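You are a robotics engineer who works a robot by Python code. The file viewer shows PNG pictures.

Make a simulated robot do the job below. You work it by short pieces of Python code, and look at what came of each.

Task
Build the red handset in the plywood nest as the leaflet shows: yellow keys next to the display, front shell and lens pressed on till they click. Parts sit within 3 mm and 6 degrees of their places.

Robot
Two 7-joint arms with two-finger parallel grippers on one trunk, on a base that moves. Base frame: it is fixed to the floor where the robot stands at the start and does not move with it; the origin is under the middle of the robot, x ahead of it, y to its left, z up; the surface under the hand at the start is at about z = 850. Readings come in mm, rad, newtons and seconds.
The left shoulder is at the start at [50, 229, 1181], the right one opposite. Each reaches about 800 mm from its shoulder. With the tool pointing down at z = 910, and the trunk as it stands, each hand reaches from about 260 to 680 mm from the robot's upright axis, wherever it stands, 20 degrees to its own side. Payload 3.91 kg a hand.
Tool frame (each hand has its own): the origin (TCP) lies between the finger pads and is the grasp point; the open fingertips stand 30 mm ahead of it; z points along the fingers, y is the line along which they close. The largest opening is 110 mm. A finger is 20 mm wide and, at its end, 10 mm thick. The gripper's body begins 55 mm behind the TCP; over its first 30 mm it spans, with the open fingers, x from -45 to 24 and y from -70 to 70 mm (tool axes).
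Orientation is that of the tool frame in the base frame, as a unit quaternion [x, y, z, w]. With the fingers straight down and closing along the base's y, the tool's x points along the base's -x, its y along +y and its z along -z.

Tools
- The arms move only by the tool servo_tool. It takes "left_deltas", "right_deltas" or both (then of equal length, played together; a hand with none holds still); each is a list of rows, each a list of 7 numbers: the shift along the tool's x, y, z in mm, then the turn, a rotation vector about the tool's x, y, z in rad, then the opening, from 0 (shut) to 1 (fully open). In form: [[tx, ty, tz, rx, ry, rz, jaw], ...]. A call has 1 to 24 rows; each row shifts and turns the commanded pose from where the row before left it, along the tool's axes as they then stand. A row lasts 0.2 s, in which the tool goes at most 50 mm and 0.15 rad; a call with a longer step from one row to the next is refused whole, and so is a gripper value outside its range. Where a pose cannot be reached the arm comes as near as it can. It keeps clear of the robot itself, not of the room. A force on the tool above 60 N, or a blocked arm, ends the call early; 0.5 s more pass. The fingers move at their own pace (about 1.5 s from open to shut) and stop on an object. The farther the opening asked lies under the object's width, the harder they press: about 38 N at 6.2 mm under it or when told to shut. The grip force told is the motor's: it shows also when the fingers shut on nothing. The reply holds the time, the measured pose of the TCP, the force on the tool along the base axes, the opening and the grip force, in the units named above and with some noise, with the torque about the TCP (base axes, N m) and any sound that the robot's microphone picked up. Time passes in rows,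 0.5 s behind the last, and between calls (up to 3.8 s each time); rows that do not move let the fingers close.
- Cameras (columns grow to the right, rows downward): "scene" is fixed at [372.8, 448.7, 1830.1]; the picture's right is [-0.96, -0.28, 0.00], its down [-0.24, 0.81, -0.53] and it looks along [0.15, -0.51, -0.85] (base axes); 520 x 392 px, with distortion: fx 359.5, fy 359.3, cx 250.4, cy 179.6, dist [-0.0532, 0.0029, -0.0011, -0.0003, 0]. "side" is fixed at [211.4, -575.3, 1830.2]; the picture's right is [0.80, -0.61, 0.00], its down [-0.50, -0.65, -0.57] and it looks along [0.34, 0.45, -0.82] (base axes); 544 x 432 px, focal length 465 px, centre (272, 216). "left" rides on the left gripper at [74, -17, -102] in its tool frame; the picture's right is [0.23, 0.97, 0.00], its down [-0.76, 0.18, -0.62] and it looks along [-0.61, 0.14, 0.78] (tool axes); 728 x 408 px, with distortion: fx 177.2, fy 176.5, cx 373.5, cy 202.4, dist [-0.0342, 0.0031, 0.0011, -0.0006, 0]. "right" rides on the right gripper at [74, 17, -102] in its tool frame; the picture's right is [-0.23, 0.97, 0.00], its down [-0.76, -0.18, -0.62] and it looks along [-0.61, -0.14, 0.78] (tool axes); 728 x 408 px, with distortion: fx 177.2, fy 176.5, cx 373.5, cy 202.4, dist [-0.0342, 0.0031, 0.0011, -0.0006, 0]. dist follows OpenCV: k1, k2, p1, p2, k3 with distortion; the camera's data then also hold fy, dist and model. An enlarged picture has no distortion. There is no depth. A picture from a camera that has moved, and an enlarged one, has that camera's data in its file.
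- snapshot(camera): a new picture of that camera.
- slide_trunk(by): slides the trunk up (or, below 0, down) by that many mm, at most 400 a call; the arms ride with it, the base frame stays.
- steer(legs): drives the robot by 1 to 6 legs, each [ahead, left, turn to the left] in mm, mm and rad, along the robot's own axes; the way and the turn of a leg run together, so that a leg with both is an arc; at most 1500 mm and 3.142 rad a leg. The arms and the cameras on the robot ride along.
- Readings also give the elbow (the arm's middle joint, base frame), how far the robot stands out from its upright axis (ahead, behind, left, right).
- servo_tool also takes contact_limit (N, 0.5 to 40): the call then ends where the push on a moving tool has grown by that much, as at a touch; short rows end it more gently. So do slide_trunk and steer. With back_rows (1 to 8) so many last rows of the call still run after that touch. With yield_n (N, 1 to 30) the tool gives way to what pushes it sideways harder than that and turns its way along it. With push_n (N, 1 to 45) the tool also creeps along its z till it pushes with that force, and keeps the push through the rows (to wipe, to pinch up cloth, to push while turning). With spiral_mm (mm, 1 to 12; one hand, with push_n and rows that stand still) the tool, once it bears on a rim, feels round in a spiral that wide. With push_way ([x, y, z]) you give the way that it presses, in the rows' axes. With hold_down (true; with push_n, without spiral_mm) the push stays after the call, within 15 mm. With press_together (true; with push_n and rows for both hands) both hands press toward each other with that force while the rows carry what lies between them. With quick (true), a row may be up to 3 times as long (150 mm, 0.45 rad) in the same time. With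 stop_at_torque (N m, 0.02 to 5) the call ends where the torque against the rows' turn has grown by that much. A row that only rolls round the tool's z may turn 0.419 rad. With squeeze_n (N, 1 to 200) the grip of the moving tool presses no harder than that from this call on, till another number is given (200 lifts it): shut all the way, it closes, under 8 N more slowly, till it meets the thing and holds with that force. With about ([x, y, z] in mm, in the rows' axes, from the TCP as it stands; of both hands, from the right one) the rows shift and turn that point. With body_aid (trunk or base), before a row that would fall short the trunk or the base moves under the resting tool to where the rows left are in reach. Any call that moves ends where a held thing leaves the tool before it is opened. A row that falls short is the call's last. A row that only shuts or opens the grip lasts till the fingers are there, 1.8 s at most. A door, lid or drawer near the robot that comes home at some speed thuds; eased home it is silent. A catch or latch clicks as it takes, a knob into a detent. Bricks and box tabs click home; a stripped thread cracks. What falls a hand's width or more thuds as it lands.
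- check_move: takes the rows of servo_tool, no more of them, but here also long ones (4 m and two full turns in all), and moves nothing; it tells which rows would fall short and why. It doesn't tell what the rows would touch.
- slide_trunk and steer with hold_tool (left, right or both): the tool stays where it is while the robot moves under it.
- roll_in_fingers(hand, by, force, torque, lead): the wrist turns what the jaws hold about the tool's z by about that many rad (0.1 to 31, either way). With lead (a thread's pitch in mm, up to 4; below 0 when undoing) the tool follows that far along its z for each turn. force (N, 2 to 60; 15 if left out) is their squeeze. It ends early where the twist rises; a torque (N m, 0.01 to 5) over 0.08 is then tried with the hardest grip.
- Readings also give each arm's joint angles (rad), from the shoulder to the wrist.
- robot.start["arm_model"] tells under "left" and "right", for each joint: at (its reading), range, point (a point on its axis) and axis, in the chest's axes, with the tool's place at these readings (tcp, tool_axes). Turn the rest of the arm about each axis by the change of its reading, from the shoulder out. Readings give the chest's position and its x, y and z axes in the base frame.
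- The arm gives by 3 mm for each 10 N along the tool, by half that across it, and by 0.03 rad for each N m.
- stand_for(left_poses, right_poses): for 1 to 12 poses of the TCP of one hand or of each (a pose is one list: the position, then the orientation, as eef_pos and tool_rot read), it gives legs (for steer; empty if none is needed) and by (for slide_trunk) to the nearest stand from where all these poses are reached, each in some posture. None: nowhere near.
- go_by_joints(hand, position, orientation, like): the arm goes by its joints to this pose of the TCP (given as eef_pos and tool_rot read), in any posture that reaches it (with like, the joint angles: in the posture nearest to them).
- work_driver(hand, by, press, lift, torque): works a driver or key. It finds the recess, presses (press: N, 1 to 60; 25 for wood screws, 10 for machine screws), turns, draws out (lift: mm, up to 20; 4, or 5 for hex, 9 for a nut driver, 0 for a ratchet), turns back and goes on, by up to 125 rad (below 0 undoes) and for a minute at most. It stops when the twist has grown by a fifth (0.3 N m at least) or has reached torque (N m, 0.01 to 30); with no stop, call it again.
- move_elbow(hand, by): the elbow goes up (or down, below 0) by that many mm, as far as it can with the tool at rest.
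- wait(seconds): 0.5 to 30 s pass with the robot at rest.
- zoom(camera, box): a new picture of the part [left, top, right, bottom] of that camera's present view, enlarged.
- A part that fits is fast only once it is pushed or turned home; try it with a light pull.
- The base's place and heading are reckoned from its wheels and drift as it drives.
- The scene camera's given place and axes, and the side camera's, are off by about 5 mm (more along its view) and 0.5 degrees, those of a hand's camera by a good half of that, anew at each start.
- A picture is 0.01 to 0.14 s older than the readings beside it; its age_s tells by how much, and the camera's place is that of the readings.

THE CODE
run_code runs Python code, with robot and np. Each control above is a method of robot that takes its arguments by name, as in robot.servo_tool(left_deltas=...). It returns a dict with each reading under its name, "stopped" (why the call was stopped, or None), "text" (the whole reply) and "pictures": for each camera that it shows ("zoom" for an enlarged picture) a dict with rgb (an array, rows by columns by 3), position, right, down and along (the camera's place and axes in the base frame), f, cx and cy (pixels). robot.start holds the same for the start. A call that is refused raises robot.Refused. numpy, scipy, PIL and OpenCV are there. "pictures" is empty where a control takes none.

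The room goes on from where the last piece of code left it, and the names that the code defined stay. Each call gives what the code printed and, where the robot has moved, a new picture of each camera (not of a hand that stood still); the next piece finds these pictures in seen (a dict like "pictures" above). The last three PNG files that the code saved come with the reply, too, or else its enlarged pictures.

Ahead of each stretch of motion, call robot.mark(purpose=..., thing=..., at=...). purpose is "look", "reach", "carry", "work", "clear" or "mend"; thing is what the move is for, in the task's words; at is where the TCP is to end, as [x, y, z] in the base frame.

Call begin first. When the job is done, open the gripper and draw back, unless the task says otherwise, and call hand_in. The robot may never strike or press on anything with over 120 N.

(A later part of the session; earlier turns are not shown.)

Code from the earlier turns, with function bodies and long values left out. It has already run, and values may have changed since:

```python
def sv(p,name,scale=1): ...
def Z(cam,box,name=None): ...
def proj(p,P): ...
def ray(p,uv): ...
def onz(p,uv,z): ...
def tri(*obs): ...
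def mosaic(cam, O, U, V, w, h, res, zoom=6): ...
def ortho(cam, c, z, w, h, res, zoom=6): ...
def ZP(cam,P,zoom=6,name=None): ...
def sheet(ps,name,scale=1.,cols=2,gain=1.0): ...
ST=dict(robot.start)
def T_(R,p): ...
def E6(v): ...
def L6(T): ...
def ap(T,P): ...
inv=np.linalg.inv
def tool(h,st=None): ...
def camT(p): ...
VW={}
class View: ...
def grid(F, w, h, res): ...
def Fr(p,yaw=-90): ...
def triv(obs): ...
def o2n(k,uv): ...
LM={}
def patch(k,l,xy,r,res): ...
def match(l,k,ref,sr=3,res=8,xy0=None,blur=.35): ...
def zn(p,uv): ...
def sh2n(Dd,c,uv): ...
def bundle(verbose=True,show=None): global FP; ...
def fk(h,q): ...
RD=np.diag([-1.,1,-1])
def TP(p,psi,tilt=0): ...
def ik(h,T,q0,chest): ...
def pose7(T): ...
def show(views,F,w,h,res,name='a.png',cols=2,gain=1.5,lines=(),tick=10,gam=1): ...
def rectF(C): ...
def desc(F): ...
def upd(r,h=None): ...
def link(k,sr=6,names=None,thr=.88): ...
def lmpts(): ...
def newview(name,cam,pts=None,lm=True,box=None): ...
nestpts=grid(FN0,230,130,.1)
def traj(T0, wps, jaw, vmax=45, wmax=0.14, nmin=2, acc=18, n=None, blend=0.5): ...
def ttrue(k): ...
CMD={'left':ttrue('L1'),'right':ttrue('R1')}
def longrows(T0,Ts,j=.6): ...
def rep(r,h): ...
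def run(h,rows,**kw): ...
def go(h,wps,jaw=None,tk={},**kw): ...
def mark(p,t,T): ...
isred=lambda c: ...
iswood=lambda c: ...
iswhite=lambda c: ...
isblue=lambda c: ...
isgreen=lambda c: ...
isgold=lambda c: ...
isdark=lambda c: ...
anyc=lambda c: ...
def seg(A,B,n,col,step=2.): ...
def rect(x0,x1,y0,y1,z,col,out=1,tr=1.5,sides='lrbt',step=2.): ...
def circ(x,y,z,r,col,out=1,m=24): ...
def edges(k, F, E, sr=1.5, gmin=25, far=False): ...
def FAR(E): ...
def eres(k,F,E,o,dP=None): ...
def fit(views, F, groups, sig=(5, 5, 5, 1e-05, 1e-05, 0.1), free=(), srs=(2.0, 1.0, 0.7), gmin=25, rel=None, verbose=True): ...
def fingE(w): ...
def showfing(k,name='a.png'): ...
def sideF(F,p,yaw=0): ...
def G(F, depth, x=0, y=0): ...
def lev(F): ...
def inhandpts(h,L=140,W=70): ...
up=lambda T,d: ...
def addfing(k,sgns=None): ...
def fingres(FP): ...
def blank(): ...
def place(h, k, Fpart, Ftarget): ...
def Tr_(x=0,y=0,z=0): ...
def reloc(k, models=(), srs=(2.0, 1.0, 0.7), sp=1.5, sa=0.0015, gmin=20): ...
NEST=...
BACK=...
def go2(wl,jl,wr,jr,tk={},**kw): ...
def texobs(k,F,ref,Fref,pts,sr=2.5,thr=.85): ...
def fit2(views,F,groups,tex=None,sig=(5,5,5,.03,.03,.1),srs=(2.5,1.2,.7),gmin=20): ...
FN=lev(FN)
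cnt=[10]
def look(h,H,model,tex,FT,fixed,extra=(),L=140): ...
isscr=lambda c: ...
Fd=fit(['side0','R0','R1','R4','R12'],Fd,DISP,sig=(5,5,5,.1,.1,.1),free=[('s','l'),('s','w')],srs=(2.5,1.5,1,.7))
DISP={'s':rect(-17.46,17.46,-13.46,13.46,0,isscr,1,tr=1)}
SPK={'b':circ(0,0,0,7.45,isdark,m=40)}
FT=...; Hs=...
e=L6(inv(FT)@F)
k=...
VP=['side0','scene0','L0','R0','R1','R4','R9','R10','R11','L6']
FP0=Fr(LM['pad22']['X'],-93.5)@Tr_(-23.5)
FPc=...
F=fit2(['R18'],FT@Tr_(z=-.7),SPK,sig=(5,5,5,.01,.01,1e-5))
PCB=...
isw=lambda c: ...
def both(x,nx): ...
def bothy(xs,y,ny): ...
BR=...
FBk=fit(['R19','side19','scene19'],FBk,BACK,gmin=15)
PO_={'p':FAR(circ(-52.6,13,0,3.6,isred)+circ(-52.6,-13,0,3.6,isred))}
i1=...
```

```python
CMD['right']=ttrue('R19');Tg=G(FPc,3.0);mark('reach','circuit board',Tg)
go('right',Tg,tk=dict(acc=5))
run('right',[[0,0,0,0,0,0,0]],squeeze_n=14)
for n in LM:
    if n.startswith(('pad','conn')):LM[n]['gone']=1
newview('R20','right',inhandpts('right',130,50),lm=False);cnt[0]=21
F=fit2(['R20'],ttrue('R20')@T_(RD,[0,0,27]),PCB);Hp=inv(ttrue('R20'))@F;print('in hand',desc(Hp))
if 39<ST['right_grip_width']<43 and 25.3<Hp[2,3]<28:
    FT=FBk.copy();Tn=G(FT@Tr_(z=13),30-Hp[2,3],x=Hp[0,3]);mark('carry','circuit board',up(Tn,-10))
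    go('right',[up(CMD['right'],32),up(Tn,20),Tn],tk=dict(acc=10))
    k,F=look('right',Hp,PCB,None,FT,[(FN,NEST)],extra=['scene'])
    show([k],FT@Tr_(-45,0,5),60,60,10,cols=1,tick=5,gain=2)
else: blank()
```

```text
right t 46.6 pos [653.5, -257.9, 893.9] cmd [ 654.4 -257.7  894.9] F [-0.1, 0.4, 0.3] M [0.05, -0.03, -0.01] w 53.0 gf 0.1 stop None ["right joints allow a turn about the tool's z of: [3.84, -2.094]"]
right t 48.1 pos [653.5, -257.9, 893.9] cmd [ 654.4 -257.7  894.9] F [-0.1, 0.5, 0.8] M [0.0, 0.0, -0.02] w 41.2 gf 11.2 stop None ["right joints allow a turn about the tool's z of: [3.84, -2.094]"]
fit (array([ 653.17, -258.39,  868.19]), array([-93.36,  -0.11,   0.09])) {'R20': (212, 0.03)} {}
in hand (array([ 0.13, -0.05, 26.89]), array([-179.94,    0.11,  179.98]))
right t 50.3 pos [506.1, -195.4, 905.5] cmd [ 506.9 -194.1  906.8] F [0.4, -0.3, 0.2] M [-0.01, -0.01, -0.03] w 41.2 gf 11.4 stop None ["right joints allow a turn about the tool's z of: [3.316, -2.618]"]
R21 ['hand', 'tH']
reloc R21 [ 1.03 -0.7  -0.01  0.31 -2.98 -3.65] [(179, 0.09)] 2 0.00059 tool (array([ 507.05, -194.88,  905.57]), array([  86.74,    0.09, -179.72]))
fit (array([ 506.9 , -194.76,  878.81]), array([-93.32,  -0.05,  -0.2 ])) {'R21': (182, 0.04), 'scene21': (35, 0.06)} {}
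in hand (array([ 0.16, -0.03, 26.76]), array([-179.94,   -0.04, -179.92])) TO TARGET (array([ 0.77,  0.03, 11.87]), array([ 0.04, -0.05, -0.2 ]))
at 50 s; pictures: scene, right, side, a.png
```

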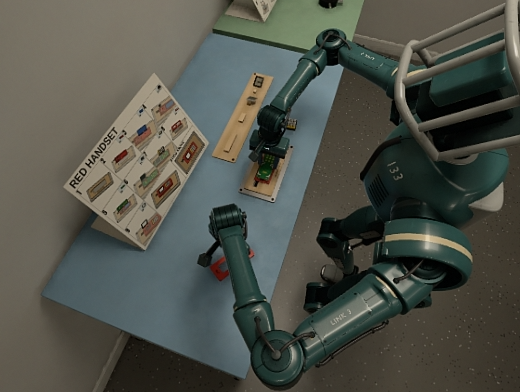

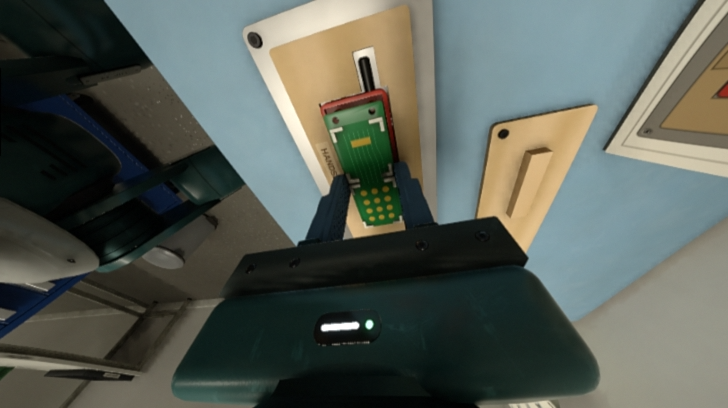

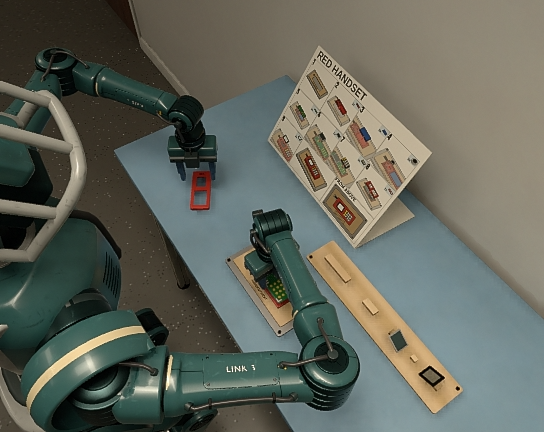

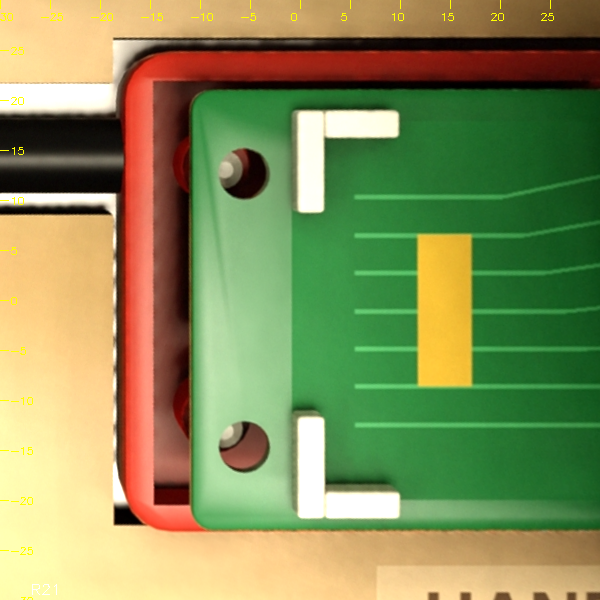

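```python
run('right',[[.3,0,1.4,0,0,0,0],[.2,0,1.4,0,0,0,0],[0,0,.9,0,0,0,0]])
k,F=look('right',Hp,PCB,None,FT,[(FN,NEST)],extra=['scene'])
show([k],FT@Tr_(-52.6,0,5.6),20,40,20,cols=1,tick=2,gain=2)
```

```text
right t 51.2 pos [508.5, -194.9, 903.4] cmd [ 507.1 -194.4  901.9] F [0.3, -0.6, -0.7] M [0.0, -0.06, -0.01] w 41.2 gf 11.9 stop None ["right joints allow a turn about the tool's z of: [3.316, -2.618]"]
R22 ['hand', 'tH']
reloc R22 [ 0.09 -0.31 -0.04  0.31 -2.5  -4.22] [(176, 0.11)] 2 0.00057 tool (array([ 508.02, -194.2 ,  903.02]), array([  86.78,    0.04, -179.54]))
fit (array([ 507.75, -194.1 ,  876.09]), array([-93.25,  -0.16,  -0.37])) {'R22': (189, 0.04), 'scene22': (31, 0.16)} {}
in hand (array([ 0.1 , -0.05, 26.94]), array([-179.96,    0.13, -179.91])) TO TARGET (array([0.06, 0.84, 9.14]), array([ 0.11, -0.16, -0.37]))
at 51 s; pictures: scene, side, a.png
```

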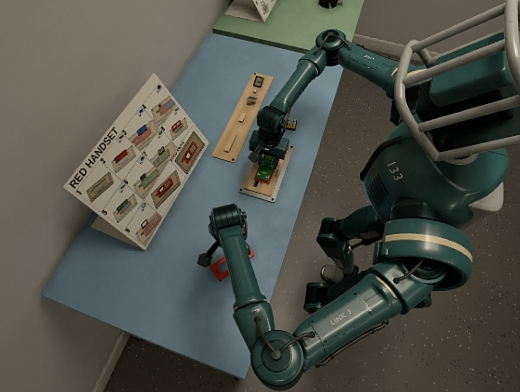

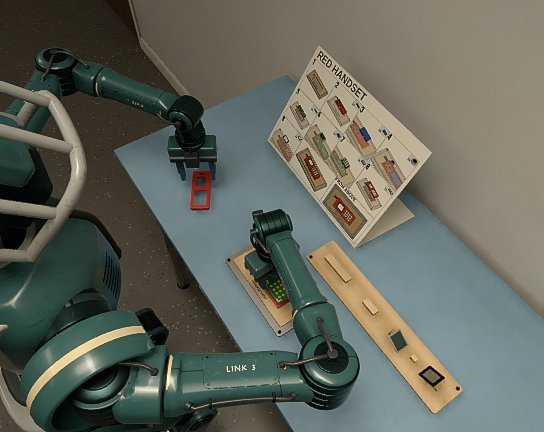

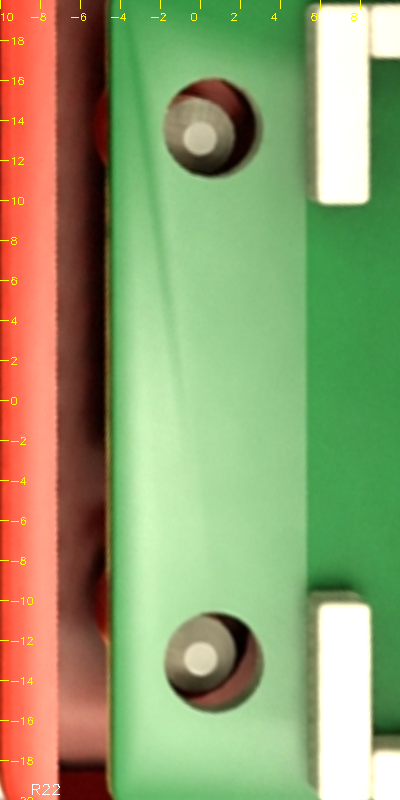

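```python
def holes(F): return (ap(inv(FT)@F,[[-52.6,13,0],[-52.6,-13,0]])-[[-52.6,13,0],[-52.6,-13,0]]).round(2)
run('right',[[0,-.4,1.0,0,0,0,0],[0,-.15,1.0,0,0,0,0]])
k,F=look('right',Hp,PCB,None,FT,[(FN,NEST)],extra=['scene']);e=holes(F);print(e)
if np.hypot(e[:,0],e[:,1]).max()<.8:
    m=e.mean(0);dz=m[2]-3.6
    run('right',[[.6*m[0],-.6*m[1],dz/5,0,0,0,0]]+[[0,0,dz/5,0,0,0,0]]*4,contact_limit=2.5)
    k,F=look('right',Hp,PCB,None,FT,[(FN,NEST)],extra=['scene']);print(holes(F))
show([k],FT@Tr_(-52.6,0,5.6),20,40,12,cols=1,tick=2,gain=2)
```

```text
right t 51.9 pos [507.1, -194.5, 901.1] cmd [ 507.5 -194.2  901. ] F [0.6, -0.5, 0.9] M [-0.01, -0.02, 0.04] w 41.2 gf 11.7 stop None ["right joints allow a turn about the tool's z of: [3.316, -2.618]"]
R23 ['hand', 'tH']
reloc R23 [ 1.1  -1.    0.03  2.19 -2.52 -5.21] [(178, 0.13)] 2 0.00149 tool (array([ 506.64, -193.57,  900.79]), array([  86.85,   -0.12, -179.66]))
fit (array([ 506.48, -193.35,  873.99]), array([-93.2,   0.1,  -0.3])) {'R23': (176, 0.04), 'scene23': (31, 0.28)} {}
in hand (array([ 0.16, -0.01, 26.81]), array([-179.95,    0.02, -179.96])) TO TARGET (array([-0.61, -0.47,  7.04]), array([ 0.16,  0.1 , -0.3 ]))
[[-0.65 -0.62  7.07]
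 [-0.58 -0.62  7.2 ]]
at 52 s; pictures: scene, side, a.png
```

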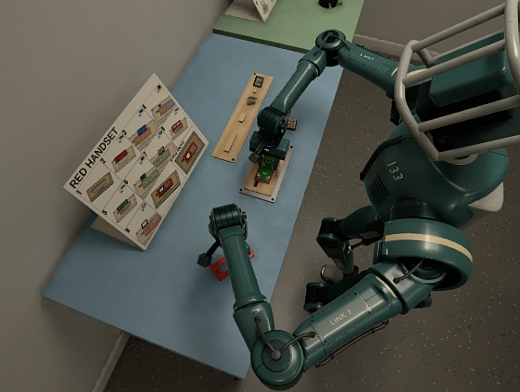

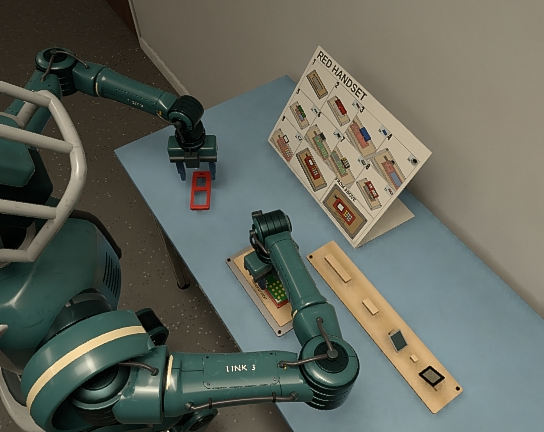

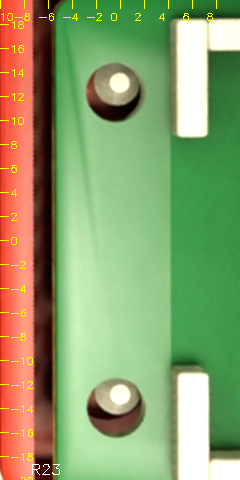

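```python
run('right',[[-.35,.4,.5,0,0,0,0]]+[[0,0,.7,0,0,0,0]]*4,contact_limit=2.5)
k,F=look('right',Hp,PCB,None,FT,[(FN,NEST)],extra=['scene']);print(holes(F))
show([k],FT@Tr_(0,0,3),140,60,8,cols=1,gain=2)
```

```text
right t 53.2 pos [505.9, -195.4, 897.4] cmd [ 507.  -193.9  897.5] F [0.7, 0.3, -1.3] M [0.02, 0.03, 0.04] w 41.2 gf 11.5 stop None ["right joints allow a turn about the tool's z of: [3.316, -2.618]"]
R24 ['hand', 'tH']
reloc R24 [ 0.36 -1.13 -0.72  1.77 -3.23 -4.38] [(178, 0.14)] 2 0.00104 tool (array([ 507.02, -194.74,  897.29]), array([  86.87,   -0.06, -179.67]))
fit (array([ 506.83, -194.59,  870.39]), array([-93.16,  -0.04,  -0.2 ])) {'R24': (175, 0.04), 'scene24': (39, 0.18)} {}
in hand (array([ 0.12, -0.05, 26.9 ]), array([-179.97,    0.1 , -179.87])) TO TARGET (array([ 0.6 , -0.05,  3.44]), array([ 0.2 , -0.04, -0.2 ]))
[[ 0.55 -0.24  3.36]
 [ 0.65 -0.24  3.45]]
at 53 s; pictures: scene, right, side, a.png
```

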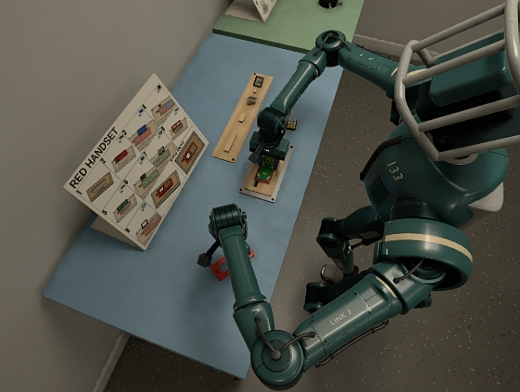

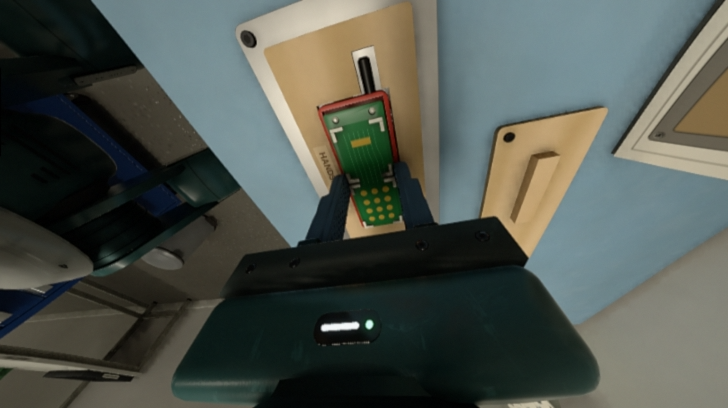

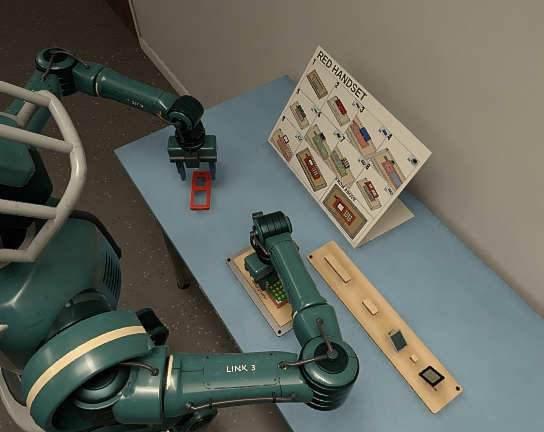

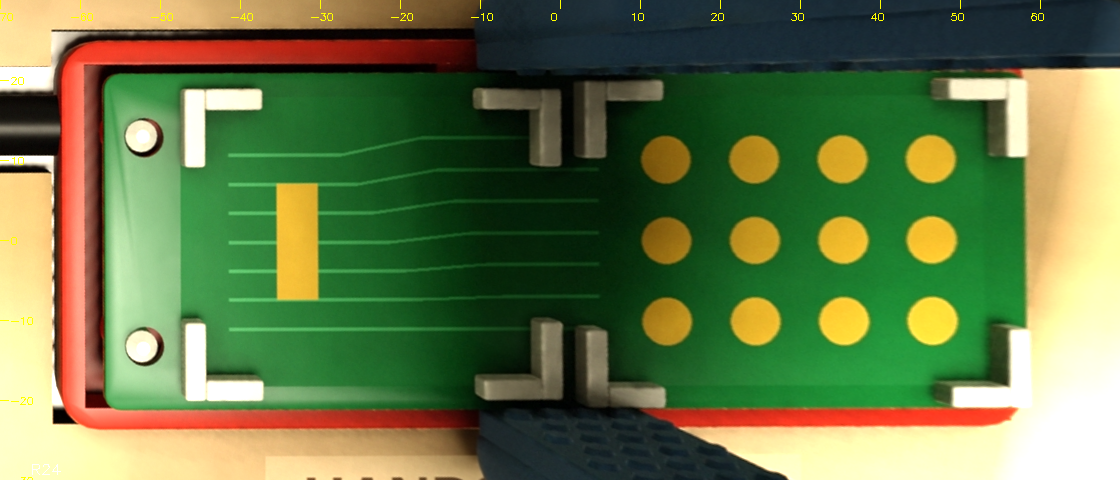

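```python
Tpre=G(Fd,-12);wps=[up(CMD['right'],55),up(G(Fd,-45),8),Tpre]
print(robot.check_move(right_deltas=longrows(CMD['right'],wps+[G(Fd,3.3)]))['text'])
mark('clear','circuit board',up(CMD['right'],40))
run('right',[[0,0,0,0,0,0,.43]])
mark('reach','display',G(Fd,3.3))
r=go('right',wps,jaw=lambda s:float(np.interp(s,[.4,.5],[.43,.39])),tk=dict(acc=14));print(r['right_joint angles'])
newview('R25','right',np.vstack([grid(Fr([638,-500,865]),220,80,.15).reshape(-1,3)]));cnt[0]=26
newview('side25','side',nestpts,lm=False);newview('scene25','scene',nestpts,lm=False)
BOUT={'o':BACK['o'],'top':rect(-59,-13.75,-22,22,0,isred,-1,sides='lbt')}
FBk=fit(['side25','scene25'],FBk,BOUT,gmin=15)
FPn=fit2(['side25','scene25'],FBk@Tr_(z=1.7),PCB);print('board',desc(inv(FBk)@FPn),'shell',desc(inv(FN)@FBk))
reloc('R25',[(Fd,DISP)],srs=(3,2,1,.7));print(desc(inv(ttrue('R25'))@Fd))
i1=show(['side25','scene25'],FPn,150,60,5,None)
sheet([np.vstack(i1)]+show(['R25'],Fd,60,50,12,None,tick=5),'a.png')
```

```text
every row is in reach
right t 53.8 pos [505.9, -195.4, 897.3] cmd [ 507.  -194.7  897.3] F [-0.3, 0.1, 0.7] M [0.01, 0.05, 0.0] w 47.3 gf 0.1 stop None ["right joints allow a turn about the tool's z of: [3.316, -2.618]"]
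right t 56.8 pos [635.2, -490.9, 908.3] cmd [ 636.3 -490.3  906.9] F [-0.4, 0.2, -0.6] M [-0.02, 0.02, -0.01] w 44.2 gf 0.0 stop None ["right joints allow a turn about the tool's z of: [4.712, -1.222]"]
[1.286, 0.897, -1.422, 0.799, -1.115, 1.435, -1.686]
R25 ['k2']
(array([ 506.99, -194.  ,  867.  ]), array([-93.29,   0.  ,   0.  ])) {} {'side25': (135, 0.04), 'scene25': (135, 0.06)}
fit (array([ 506.58, -194.55,  868.74]), array([-93.33,   0.27,  -0.26])) {'side25': (213, 0.06), 'scene25': (195, 0.08)} {}
board (array([ 0.57, -0.38,  1.74]), array([-0.04,  0.27, -0.26])) shell (array([ 0.05, -0.72,  2.96]), array([0.05, 0.  , 0.  ]))
reloc R25 [ 0.18 -1.06  0.36  0.05 -0.15 -0.31] [(56, 0.01)] 1 8e-05 tool (array([ 634.72, -490.51,  908.27]), array([  85.6 ,  -30.04, -179.77]))
(array([-0.35,  1.3 , 43.4 ]), array([-179.99,   -0.06,  179.62]))
at 57 s; pictures: scene, right, side, a.png
```

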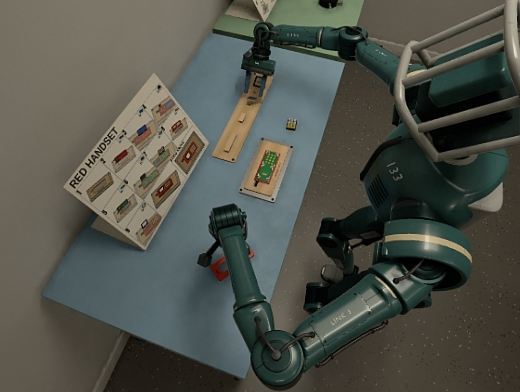

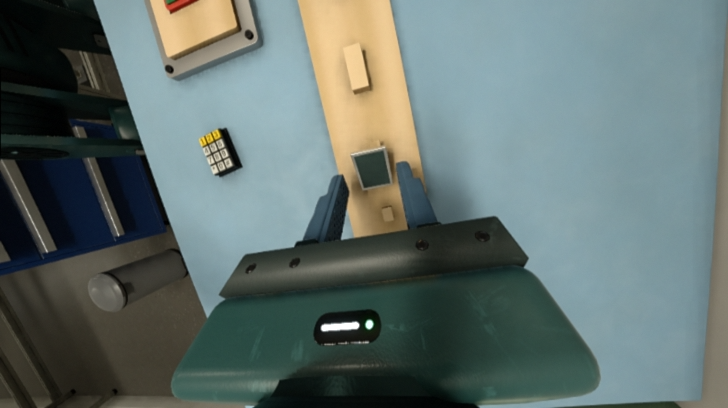

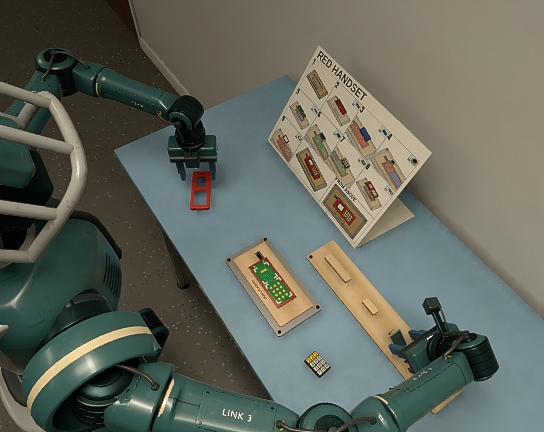

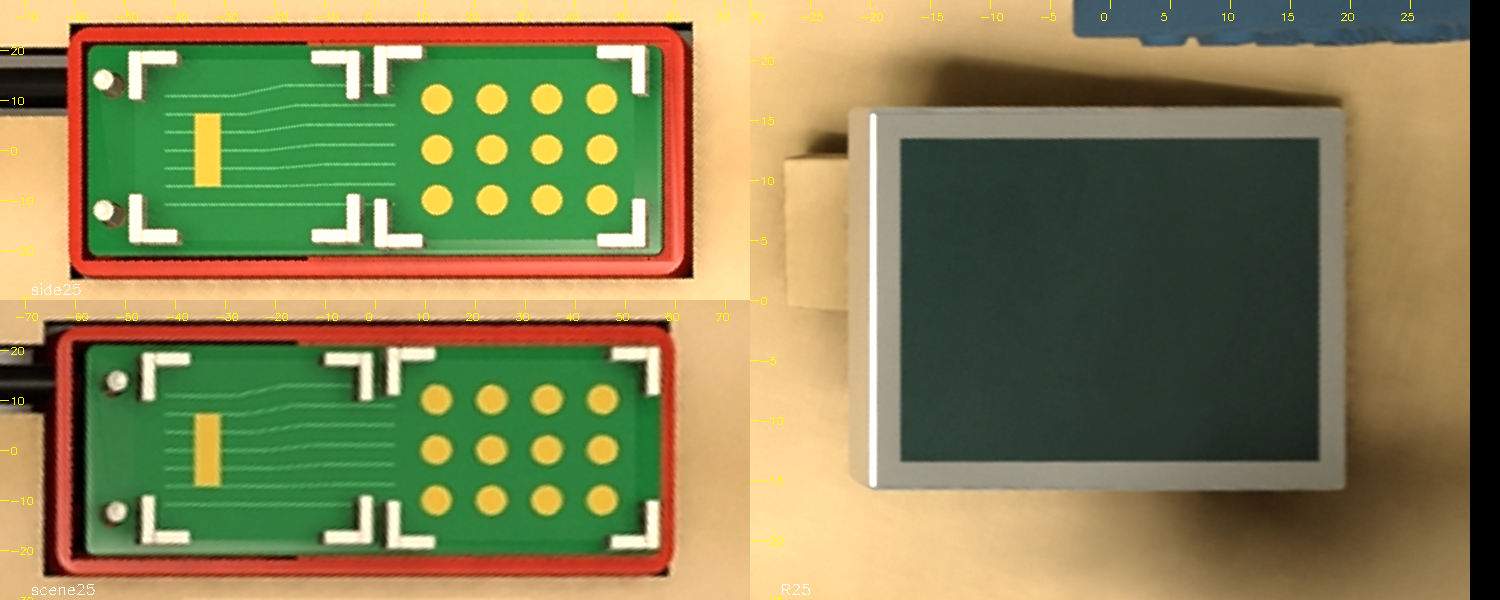

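```python
CMD['right']=ttrue('R25');Tg=G(Fd,3.3)
go('right',Tg,tk=dict(acc=5))
newview('R26','right',grid(Fd,60,60,.15),lm=False);reloc('R26',[(Fd,DISP)],srs=(3,2,1,.7));H0=inv(ttrue('R26'))@Fd;print(desc(H0));cnt[0]=28
blank()
if 25.6<H0[2,3]<27.7 and abs(H0[1,3])<1.5:
    run('right',[[0,0,0,0,0,0,0]],squeeze_n=14)
    newview('R27','right',inhandpts('right',50,40),lm=False)
    F=fit2(['R27'],ttrue('R27')@H0,DISP);Hd=inv(ttrue('R27'))@F;print('in hand',desc(Hd))
    if 30<ST['right_grip_width']<33:
        FPn=lev(FPn);CMD['right']=ttrue('R26');FT=FPn@Tr_(-25.05,0,0);Tn=FT@Tr_(z=4.6+2.4+4)@inv(Hd);mark('carry','display',FT@Tr_(z=4.6)@inv(Hd))
        go('right',[up(CMD['right']@Tr_(z=-15),30),up(Tn,30),Tn],tk=dict(acc=12))
        k,F=look('right',Hd,DISP,None,FT,[(FN,NEST),(FPn,PCB)],extra=['scene'])
        show([k],FT@Tr_(z=2.4),70,56,10,cols=1,tick=5,gain=2)
```

```text
right t 58.0 pos [636.3, -482.1, 894.2] cmd [ 636.7 -482.6  893.6] F [0.2, 0.1, -0.2] M [-0.02, 0.0, 0.0] w 44.2 gf 0.0 stop None ["right joints allow a turn about the tool's z of: [4.712, -1.222]"]
reloc R26 [-0.29 -0.41 -0.14 -0.04 -0.08 -0.04] [(56, 0.01)] 0  tool (array([ 636.73, -482.2 ,  893.98]), array([  85.28,  -29.84, -179.34]))
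(array([-0.41, -0.01, 26.81]), array([179.73,  -0.26, 179.89]))
right t 59.7 pos [636.1, -482.6, 894.3] cmd [ 636.7 -482.6  893.6] F [-0.4, 0.1, -0.9] M [0.03, 0.02, 0.0] w 31.3 gf 11.4 stop None ["right joints allow a turn about the tool's z of: [4.712, -1.222]"]
fit (array([ 637.7 , -470.76,  870.53]), array([-95.08,  28.45,  -0.44])) {'R27': (56, 0.0)} {}
in hand (array([-0.92, -0.02, 27.36]), array([-179.67,    1.35, -179.48]))
right t 62.8 pos [506.5, -170.8, 908.4] cmd [ 508.3 -169.3  907.1] F [0.6, -0.2, 0.1] M [0.02, 0.0, -0.01] w 31.3 gf 12.2 stop None ["right joints allow a turn about the tool's z of: [3.316, -2.618]"]
R28 []
reloc R28 [ 0.12 -1.02  0.3   2.28 -1.24  0.29] [(160, 0.12), (151, 0.07)] 0  tool (array([ 507.23, -170.77,  908.29]), array([  87.3 ,   -1.95, -179.36]))
fit (array([ 506.88, -170.82,  880.67]), array([-92.95,   0.33,  -0.37])) {'R28': (54, 0.03), 'scene28': (41, 0.06)} {}
in hand (array([-1.01, -0.04, 27.6 ]), array([-179.73,    1.62, -179.72])) TO TARGET (array([ 1.35, -1.07, 11.93]), array([ 0.38,  0.33, -0.37]))
at 63 s; pictures: scene, right, side, z.png, a.png
```

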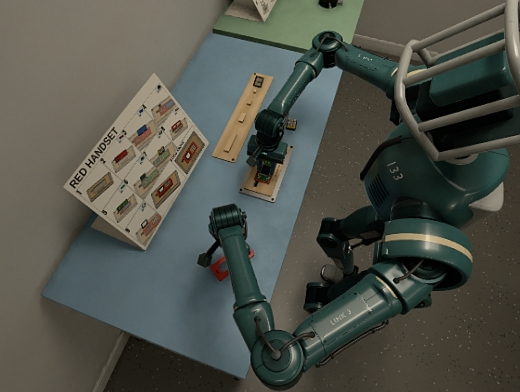

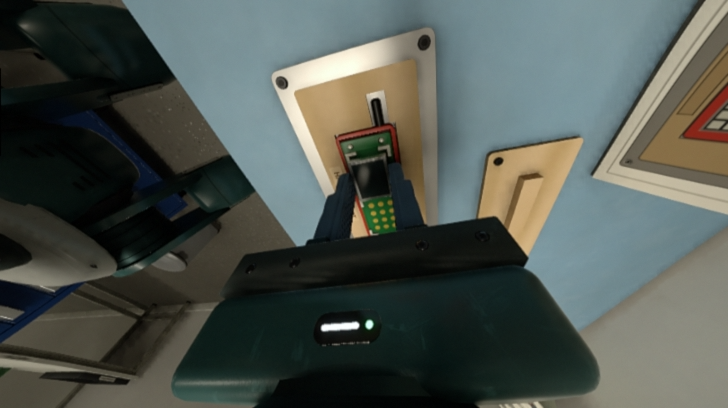

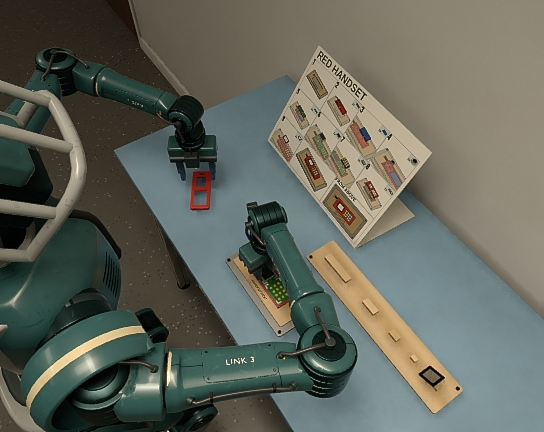

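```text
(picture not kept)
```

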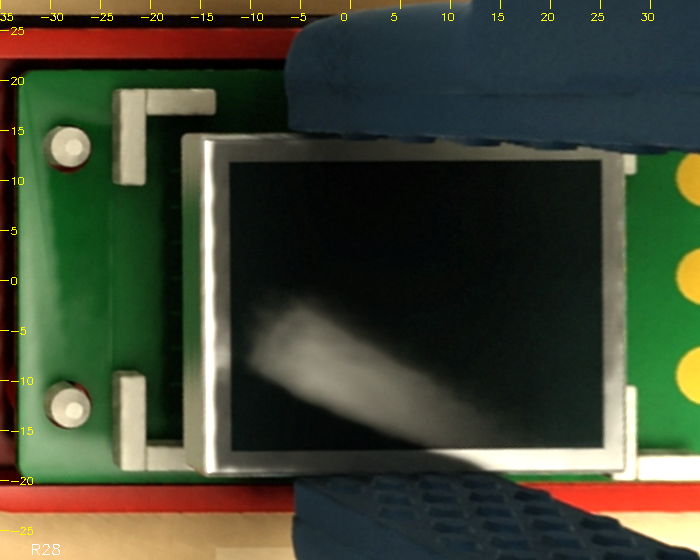

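```python
go('right',place('right',k,Fr(F[:3,3]*.85+.15*np.r_[FT[:2,3],F[2,3]],-93.1),FT@Tr_(z=8)),tk=dict(acc=2))
k,F=look('right',Hd,DISP,None,FT,[(FN,NEST),(FPn,PCB)],extra=['scene']);e=L6(inv(FT)@F)
if abs(e[0])<.55 and abs(e[1])<.55:
    dz=e[2]-5.3
    run('right',[[.6*e[0],-.6*e[1],dz/4,0,0,0,0]]+[[0,0,dz/4,0,0,0,0]]*3,contact_limit=2.5)
    k,F=look('right',Hd,DISP,None,FT,[(FN,NEST),(FPn,PCB)],extra=['scene'])
show([k],FT@Tr_(z=2.4),70,56,10,cols=1,tick=5,gain=2)
```

```text
right t 63.9 pos [509.1, -169.7, 903.2] cmd [ 508.2 -169.7  904.4] F [-0.1, 0.2, -0.3] M [0.0, -0.04, 0.03] w 31.3 gf 11.7 stop None ["right joints allow a turn about the tool's z of: [3.316, -2.618]"]
R29 []
reloc R29 [ 0.59 -0.42  0.34  1.38 -1.09 -1.43] [(155, 0.1), (146, 0.06)] 0  tool (array([ 507.99, -168.89,  903.43]), array([  86.98,   -1.6 , -179.39]))
fit (array([ 507.6 , -169.22,  875.63]), array([-93.28,  -0.12,  -0.25])) {'R29': (54, 0.04), 'scene29': (40, 0.07)} {}
in hand (array([-1.12, -0.08, 27.77]), array([-179.73,    1.72, -179.64])) TO TARGET (array([-0.3 , -0.45,  6.89]), array([ 0.05, -0.12, -0.25]))
right t 64.9 pos [507.9, -169.5, 900.9] cmd [ 508.2 -169.   901.8] F [0.2, -1.1, -0.3] M [-0.03, 0.01, 0.0] w 31.3 gf 11.8 stop None ["right joints allow a turn about the tool's z of: [3.316, -2.618]"]
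R30 []
reloc R30 [ 0.03 -0.49 -0.81  1.47 -0.08 -2.27] [(144, 0.1), (151, 0.07)] 0  tool (array([ 508.35, -169.64,  901.74]), array([  86.97,   -1.65, -179.44]))
fit (array([ 508.04, -169.81,  874.28]), array([-93.32,   0.21,  -0.19])) {'R30': (53, 0.01), 'scene30': (36, 0.05)} {}
in hand (array([-0.98, -0.03, 27.44]), array([-179.7 ,    1.43, -179.62])) TO TARGET (array([0.27, 0.02, 5.54]), array([ 0.01,  0.21, -0.19]))
at 65 s; pictures: scene, right, side, a.png
```

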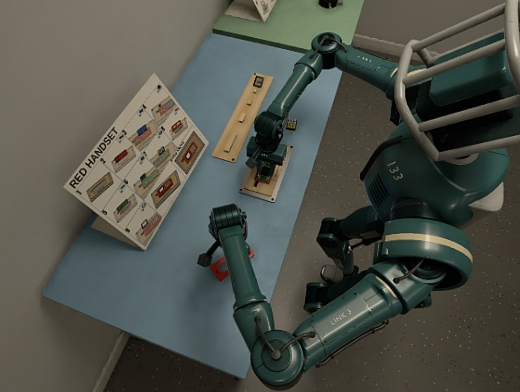

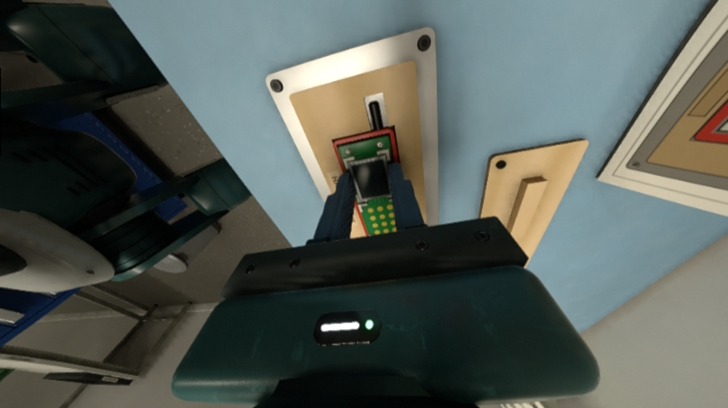

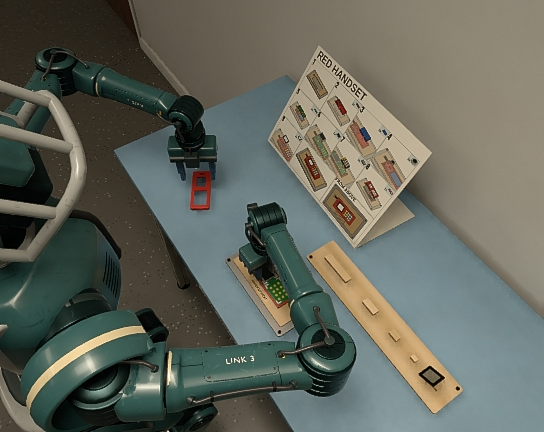

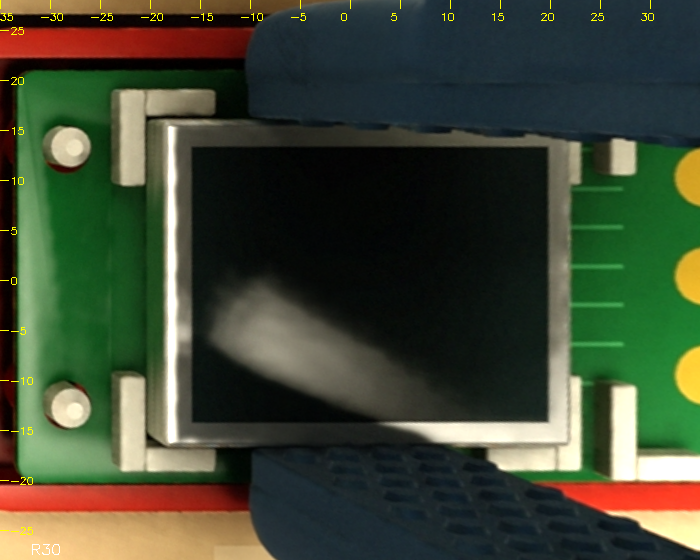

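```python
iskey=lambda c:c[...,0]>95
a_,b_=LM['k2']['X'],LM['k0']['X'];FK=Fr((a_+b_)/2,np.degrees(np.arctan2(b_[1]-a_[1],b_[0]-a_[0])));print(desc(FK))
KEY={'k':FAR(sum([rect(x-4.7,x+4.7,y-4.3,y+4.3,-.2,iskey,1,tr=1.6) for x in(-16.5,-5.5,5.5,16.5) for y in(-10.05,0,10.05)],[]))}
FK=fit(['side0','scene0','L0','R0','L1','R1'],FK,KEY,sig=(5,5,1e-4,1e-5,1e-5,.1),free=[('k','l'),('k','w'),('k','z')],srs=(1.2,.8,.7))
mark('clear','display',up(CMD['right'],30))
run('right',[[0,0,0,0,0,0,.35]])
mark('reach','keypad',G(FK,7))
go('right',[up(CMD['right'],35),G(FK,-45),G(FK,-8)],jaw=.39,tk=dict(acc=12))
newview('R31','right',np.vstack([grid(FK,70,60,.15).reshape(-1,3),nestpts.reshape(-1,3)]));cnt[0]=33
newview('side31','side',nestpts,lm=False);newview('scene31','scene',nestpts,lm=False)
FBk=fit(['side31','scene31'],FBk,BOUT,gmin=15)
FPn=fit2(['side31','scene31'],FPn,PCB);print('board',desc(inv(FBk)@FPn),'shell',desc(inv(FN)@FBk))
FDn=fit2(['side31','scene31'],FT@Tr_(z=4.6),DISP);print('display',desc(inv(FPn)@FDn))
reloc('R31',[(FK,KEY)],srs=(1.2,1,.7));print(desc(inv(ttrue('R31'))@FK))
i1=show(['side31','scene31'],FPn,150,60,5,None)
i2=show(['R12'],sideF(FK,[0,15.5,-5]),62,25,12,None,tick=5,gam=.55,gain=1.3)+show(['L1'],sideF(FK,[-23,0,-5],90),62,25,12,None,tick=5,gam=.55,gain=1.3)
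sheet([np.vstack(i1)]+show(['R31'],FK,62,50,12,None,tick=5,gam=.55,gain=1.3)+[np.vstack(i2)]+show(['R1'],FK,62,50,12,None,tick=5,gam=.55,gain=1.3),'a.png')
```

```text
(array([ 471.44, -400.04,  861.  ]), array([-86.62,   0.  ,   0.  ]))
(array([ 471.48, -399.6 ,  861.  ]), array([-85.98,   0.  ,  -0.  ])) {'k.l': -0.29, 'k.w': 0.07, 'k.z': -0.22} {'side0': (60, 0.02), 'scene0': (60, 0.09), 'L0': (60, 0.02), 'R0': (60, 0.06), 'L1': (60, 0.02), 'R1': (60, 0.03)}
right t 65.5 pos [507.9, -169.4, 900.9] cmd [ 508.3 -169.6  901.7] F [-0.5, 0.6, 0.0] M [-0.05, -0.02, 0.0] w 38.1 gf 0.1 stop None ["right joints allow a turn about the tool's z of: [3.316, -2.618]"]
right t 68.1 pos [472.8, -400.6, 900.7] cmd [ 471.5 -399.6  899. ] F [-0.5, 0.2, 0.4] M [0.0, -0.01, 0.0] w 43.4 gf 0.0 stop None ["right joints allow a turn about the tool's z of: [3.84, -2.094]"]
R31 ['k2', 'k0']
(array([ 506.98, -194.  ,  867.01]), array([-93.29,   0.  ,   0.  ])) {} {'side31': (135, 0.04), 'scene31': (135, 0.06)}
fit (array([ 506.55, -194.49,  868.75]), array([-93.32,   0.3 ,  -0.33])) {'side31': (194, 0.06), 'scene31': (174, 0.08)} {}
board (array([ 0.51, -0.4 ,  1.74]), array([-0.03,  0.3 , -0.33])) shell (array([ 0.06, -0.72,  2.96]), array([0.05, 0.  , 0.  ]))
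fit (array([ 507.96, -169.82,  873.84]), array([-93.33,   0.24,   0.09])) {'side31': (56, 0.02), 'scene31': (56, 0.03)} {}
display (array([-24.74,  -0.05,   4.96]), array([-0.01, -0.06,  0.42]))
reloc R31 [-1.    0.38 -0.46  0.01 -0.5   0.32] [(48, 0.02)] 2 0.0034 tool (array([ 471.64, -399.36,  901.49]), array([  94.11,    0.24, -179.74]))
(array([-0.06,  0.  , 40.49]), array([-179.91,   -0.24, -179.75]))
at 68 s; pictures: scene, right, side, a.png
```

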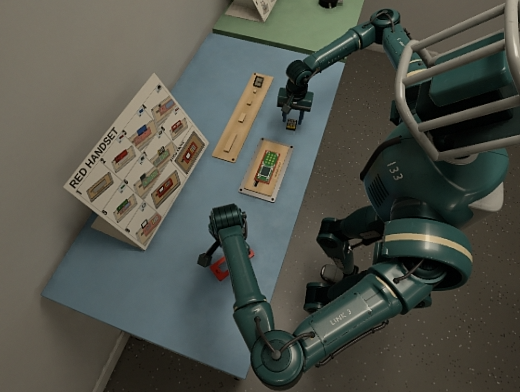

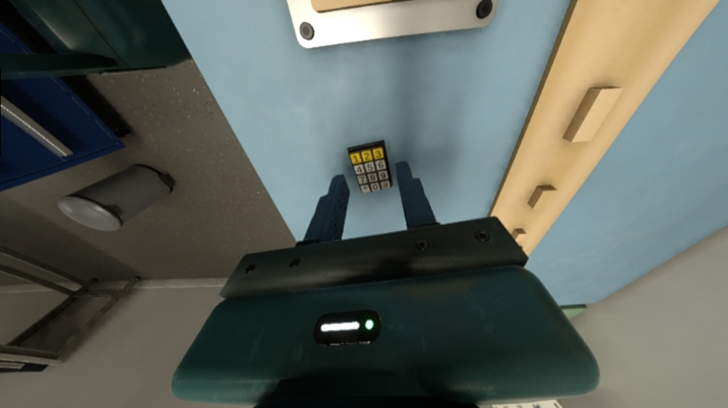

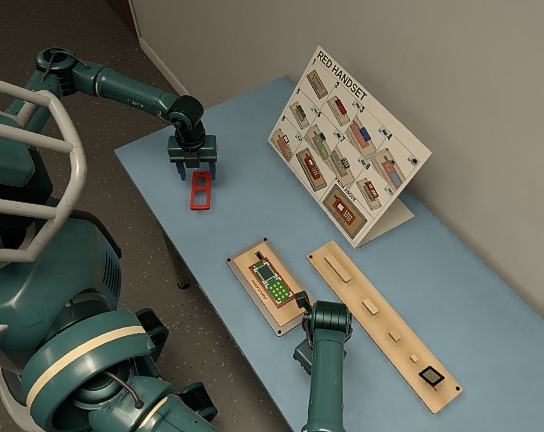

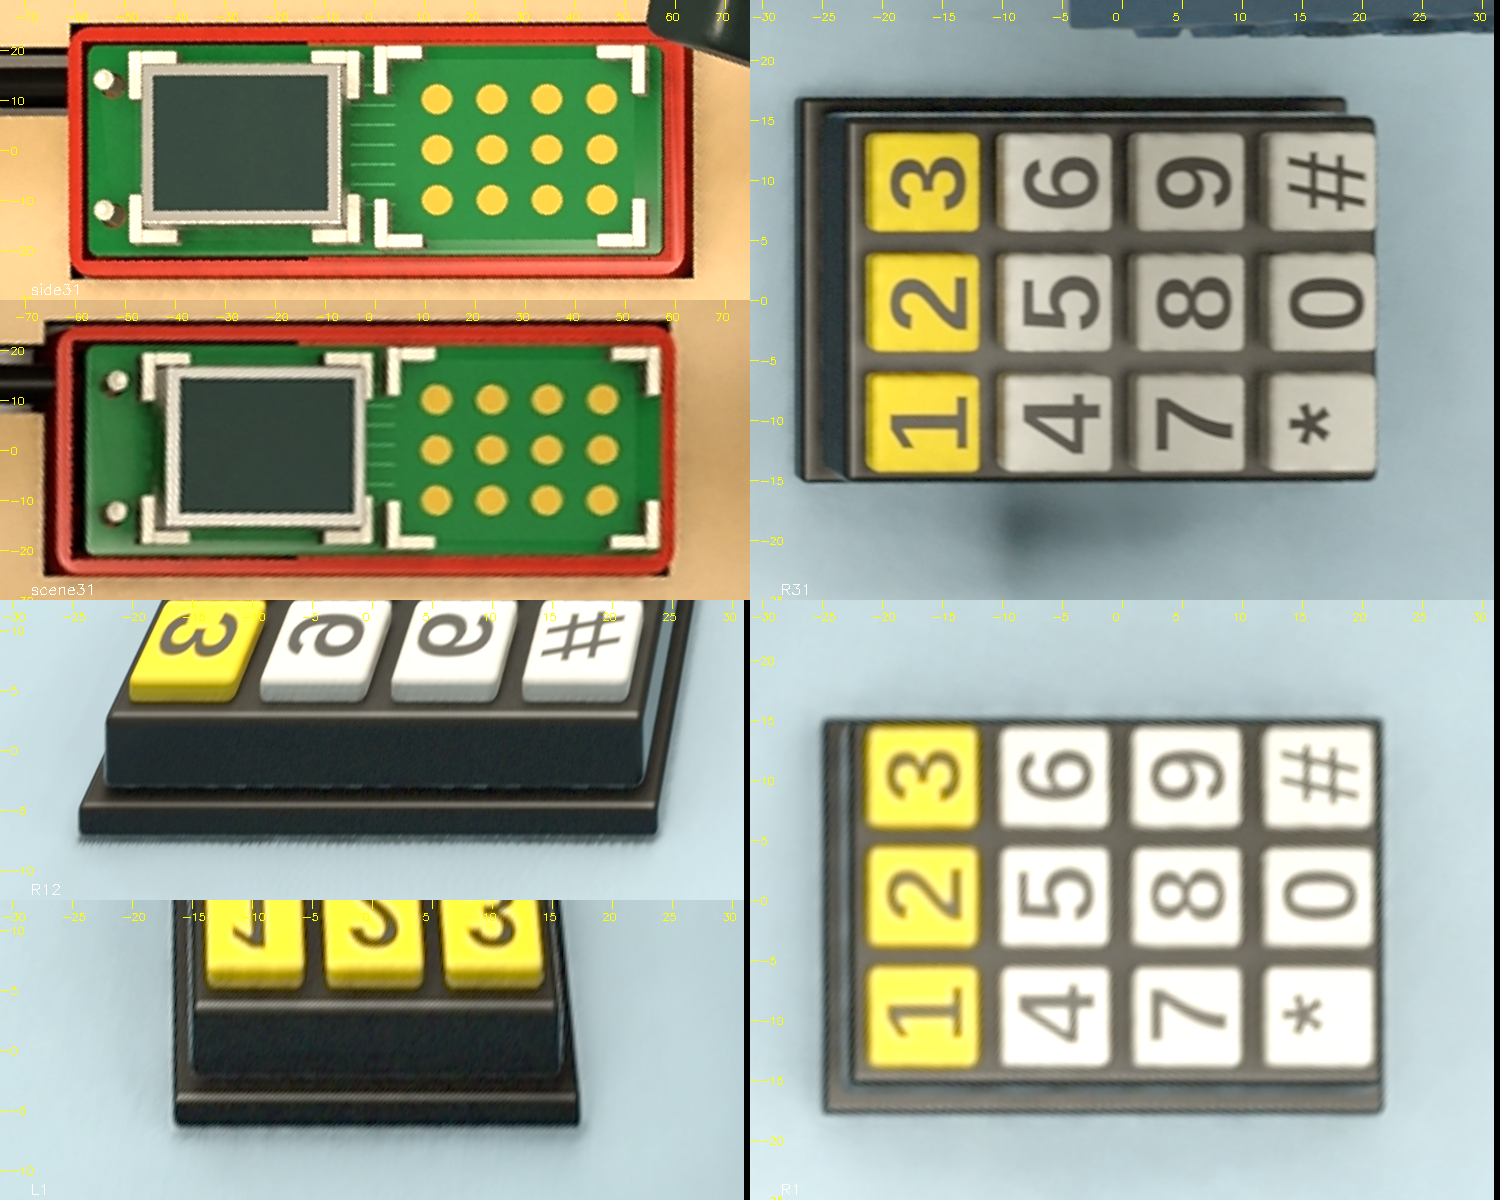

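```python
KTEX=('R1',FK.copy(),[(x,y,0,3.4) for x in(-16.5,-5.5,5.5,16.5) for y in(-10.05,0,10.05)])
for k_ in['side0','L1','R0','R12','R25','R31']:
    o=texobs(k_,FK,*KTEX,thr=.75);d=[]
    for P,xy in o:
        c,dd=VW[k_].ray(xy);d.append(ap(inv(FK),c+dd*(FK[2,3]-c[2])/dd[2])-P)
    print(k_,len(o),np.median(d,0) if d else '',ap(inv(FK),VW[k_].T()[:3,3]).round())
KB={'f':rect(-24,24,-17,17,-10.2,isdark,1,tr=2)}
def nearE(k_,F,E): 
    c=ap(inv(F),VW[k_].T()[:3,3]);return [e for e in E if (c-e[0])@e[2]>0]
for k_ in['side0','scene0','L1','R0','R1','R4','R12','R25','R31']:
    out={}
    for sd in 'lrbt':
        E=nearE(k_,FK,rect(-24,24,-17,17,-10.2,isdark,1,tr=2,sides=sd))
        if E:
            o=edges(k_,FK,E,1.5)
            if o: out[sd]=round(float(np.median([a[2] for a in o])),2)
    print(k_,out)
blank()
```

```text
side0 12 [-0.055  0.025  0.   ] [ 157. -272.  973.]
L1 12 [0.057 0.001 0.   ] [-352.  -17.  341.]
R0 12 [-0.019  0.02   0.   ] [-147. -150.  361.]
R12 12 [ 0.057 -0.001  0.   ] [ 53. 189. 156.]
R25 12 [ 0.057 -0.102 -0.   ] [ 90. 179. 176.]
R31 10 [ 0.491 -0.702 -0.   ] [-78.  20. 144.]
side0 {'r': -0.12, 'b': -1.13}
scene0 {'l': 0.25, 'b': -0.44}
L1 {'l': 0.2, 'b': -0.38}
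R0 {'l': -0.06, 'b': -0.47}
R1 {'l': -0.13, 'b': -0.53}
R4 {'l': -0.07, 't': 0.43}
R12 {'r': -0.17, 't': 1.18}
R25 {'r': -0.44, 't': 0.38}
R31 {'l': -1.3, 't': -0.3}
at 68 s; pictures: z.png
```

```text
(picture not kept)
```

```python
FK=FK@Tr_(-.08,.55,0)
KP=[(x,y,0,3.3) for x in(-16.5,-5.5,5.5,16.5) for y in(-10.05,0,10.05)]
F=fit2(['R31'],FK,{},('R1',FK,KP),sig=(5,5,5,.002,.002,.004));print(desc(inv(FK)@F),desc(inv(ttrue('R31'))@F))
KTEX=('R31',F.copy(),KP)
KS={'f':rect(-24,24,-17,17,-10.1,isdark,1,tr=2,sides='l')+seg([-22,17,-8],[18,17,-8],[0,1,0],isdark),'b':seg([-20,-15.5,-1.9],[20,-15.5,-1.9],[0,-1,0],isdark)}
F_=fit(['R31'],F,KS,sig=(2,2,1e-5,1e-5,1e-5,.05),srs=(1,.7));print('silhouette check',desc(inv(F)@F_))
F=F@Fr([0,0,0],desc(inv(F)@F_)[1][0]);KTEX=('R31',F.copy(),KP)
CMD['right']=ttrue('R31');Tg=G(lev(F),6.2)
go('right',Tg,tk=dict(acc=5))
run('right',[[0,0,0,0,0,0,0]],squeeze_n=14)
for n in('k2','k0'):LM[n]['gone']=1
newview('R32','right',inhandpts('right',60,44),lm=False)
F=fit2(['R32'],ttrue('R32')@T_(RD,[0,0,23.8]),KS,KTEX,sig=(5,5,5,.01,.01,.1));Hk=inv(ttrue('R32'))@F;print('in hand',desc(Hk))
if 29<ST['right_grip_width']<34.5:
    FPn=lev(FPn);FT=FPn@Tr_(28.0,0,0);Tn=G(FT@Tr_(z=10.1+2.4+4.5),30-Hk[2,3],x=Hk[0,3]);mark('carry','keypad',up(Tn,-6.5))
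    go('right',[up(CMD['right'],50),up(Tn,26),Tn],tk=dict(acc=12))
    k,F=look('right',Hk,{},KTEX,FT,[(FN,NEST),(FPn,PCB),(FDn,DISP)],extra=['scene'])
    show([k],FT@Tr_(z=2.4),70,56,10,cols=1,tick=5,gain=1.3,gam=.6)
else: blank()
```

```text
fit (array([ 471.45, -399.34,  862.21]), array([-85.89,   0.19,   0.05])) {} {'R31': (12, 0.03)}
(array([-0.18, -0.56,  1.21]), array([0.08, 0.19, 0.05])) (array([ 0.2 , -0.01, 39.28]), array([-180.  ,   -0.43, -179.7 ]))
(array([ 471.29, -399.43,  862.2 ]), array([-85.89,   0.19,   0.05])) {} {'R31': (55, 0.05)}
silhouette check (array([ 0.07, -0.17, -0.  ]), array([-0.,  0., -0.]))
right t 69.3 pos [471.3, -399.5, 884.6] cmd [ 471.4 -399.3  886. ] F [-0.6, 0.4, -0.1] M [0.03, 0.0, 0.02] w 43.4 gf 0.1 stop None ["right joints allow a turn about the tool's z of: [3.84, -2.094]"]
right t 70.8 pos [471.2, -399.5, 884.4] cmd [ 471.4 -399.3  886. ] F [-1.5, -0.1, -0.1] M [-0.01, 0.02, 0.02] w 30.2 gf 11.3 stop None ["right joints allow a turn about the tool's z of: [3.84, -2.094]"]
fit (array([ 472.23, -399.45,  861.29]), array([-85.96,  -0.15,   0.21])) {'R32': (40, 0.11)} {'R32': (10, 0.02)}
in hand (array([-0.43,  0.1 , 23.53]), array([179.94,  -0.01, 179.88]))
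right t 73.1 pos [505.4, -223.7, 906.7] cmd [ 505.  -222.   909.3] F [0.1, 0.8, -0.5] M [0.02, 0.01, 0.0] w 30.2 gf 11.3 stop None ["right joints allow a turn about the tool's z of: [3.316, -2.618]"]
R33 ['hand', 'nest', 'tH', 'tS']
reloc R33 [-0.29 -0.66  0.3  -2.26 -2.04 -2.17] [(190, 0.08), (72, 0.06), (30, 0.07)] 4 0.00014 tool (array([ 505.11, -222.58,  907.86]), array([ 86.64,  -0.07, 179.67]))
fit (array([ 505.29, -223.01,  884.31]), array([-93.29,   0.07,   0.04])) {} {'R33': (7, 0.02), 'scene33': (1, 0.01)}
in hand (array([-0.45,  0.07, 23.56]), array([179.93,  -0.01, 179.71])) TO TARGET (array([ 0.54,  0.39, 15.56]), array([0.03, 0.07, 0.04]))
at 73 s; pictures: scene, right, side, a.png
```

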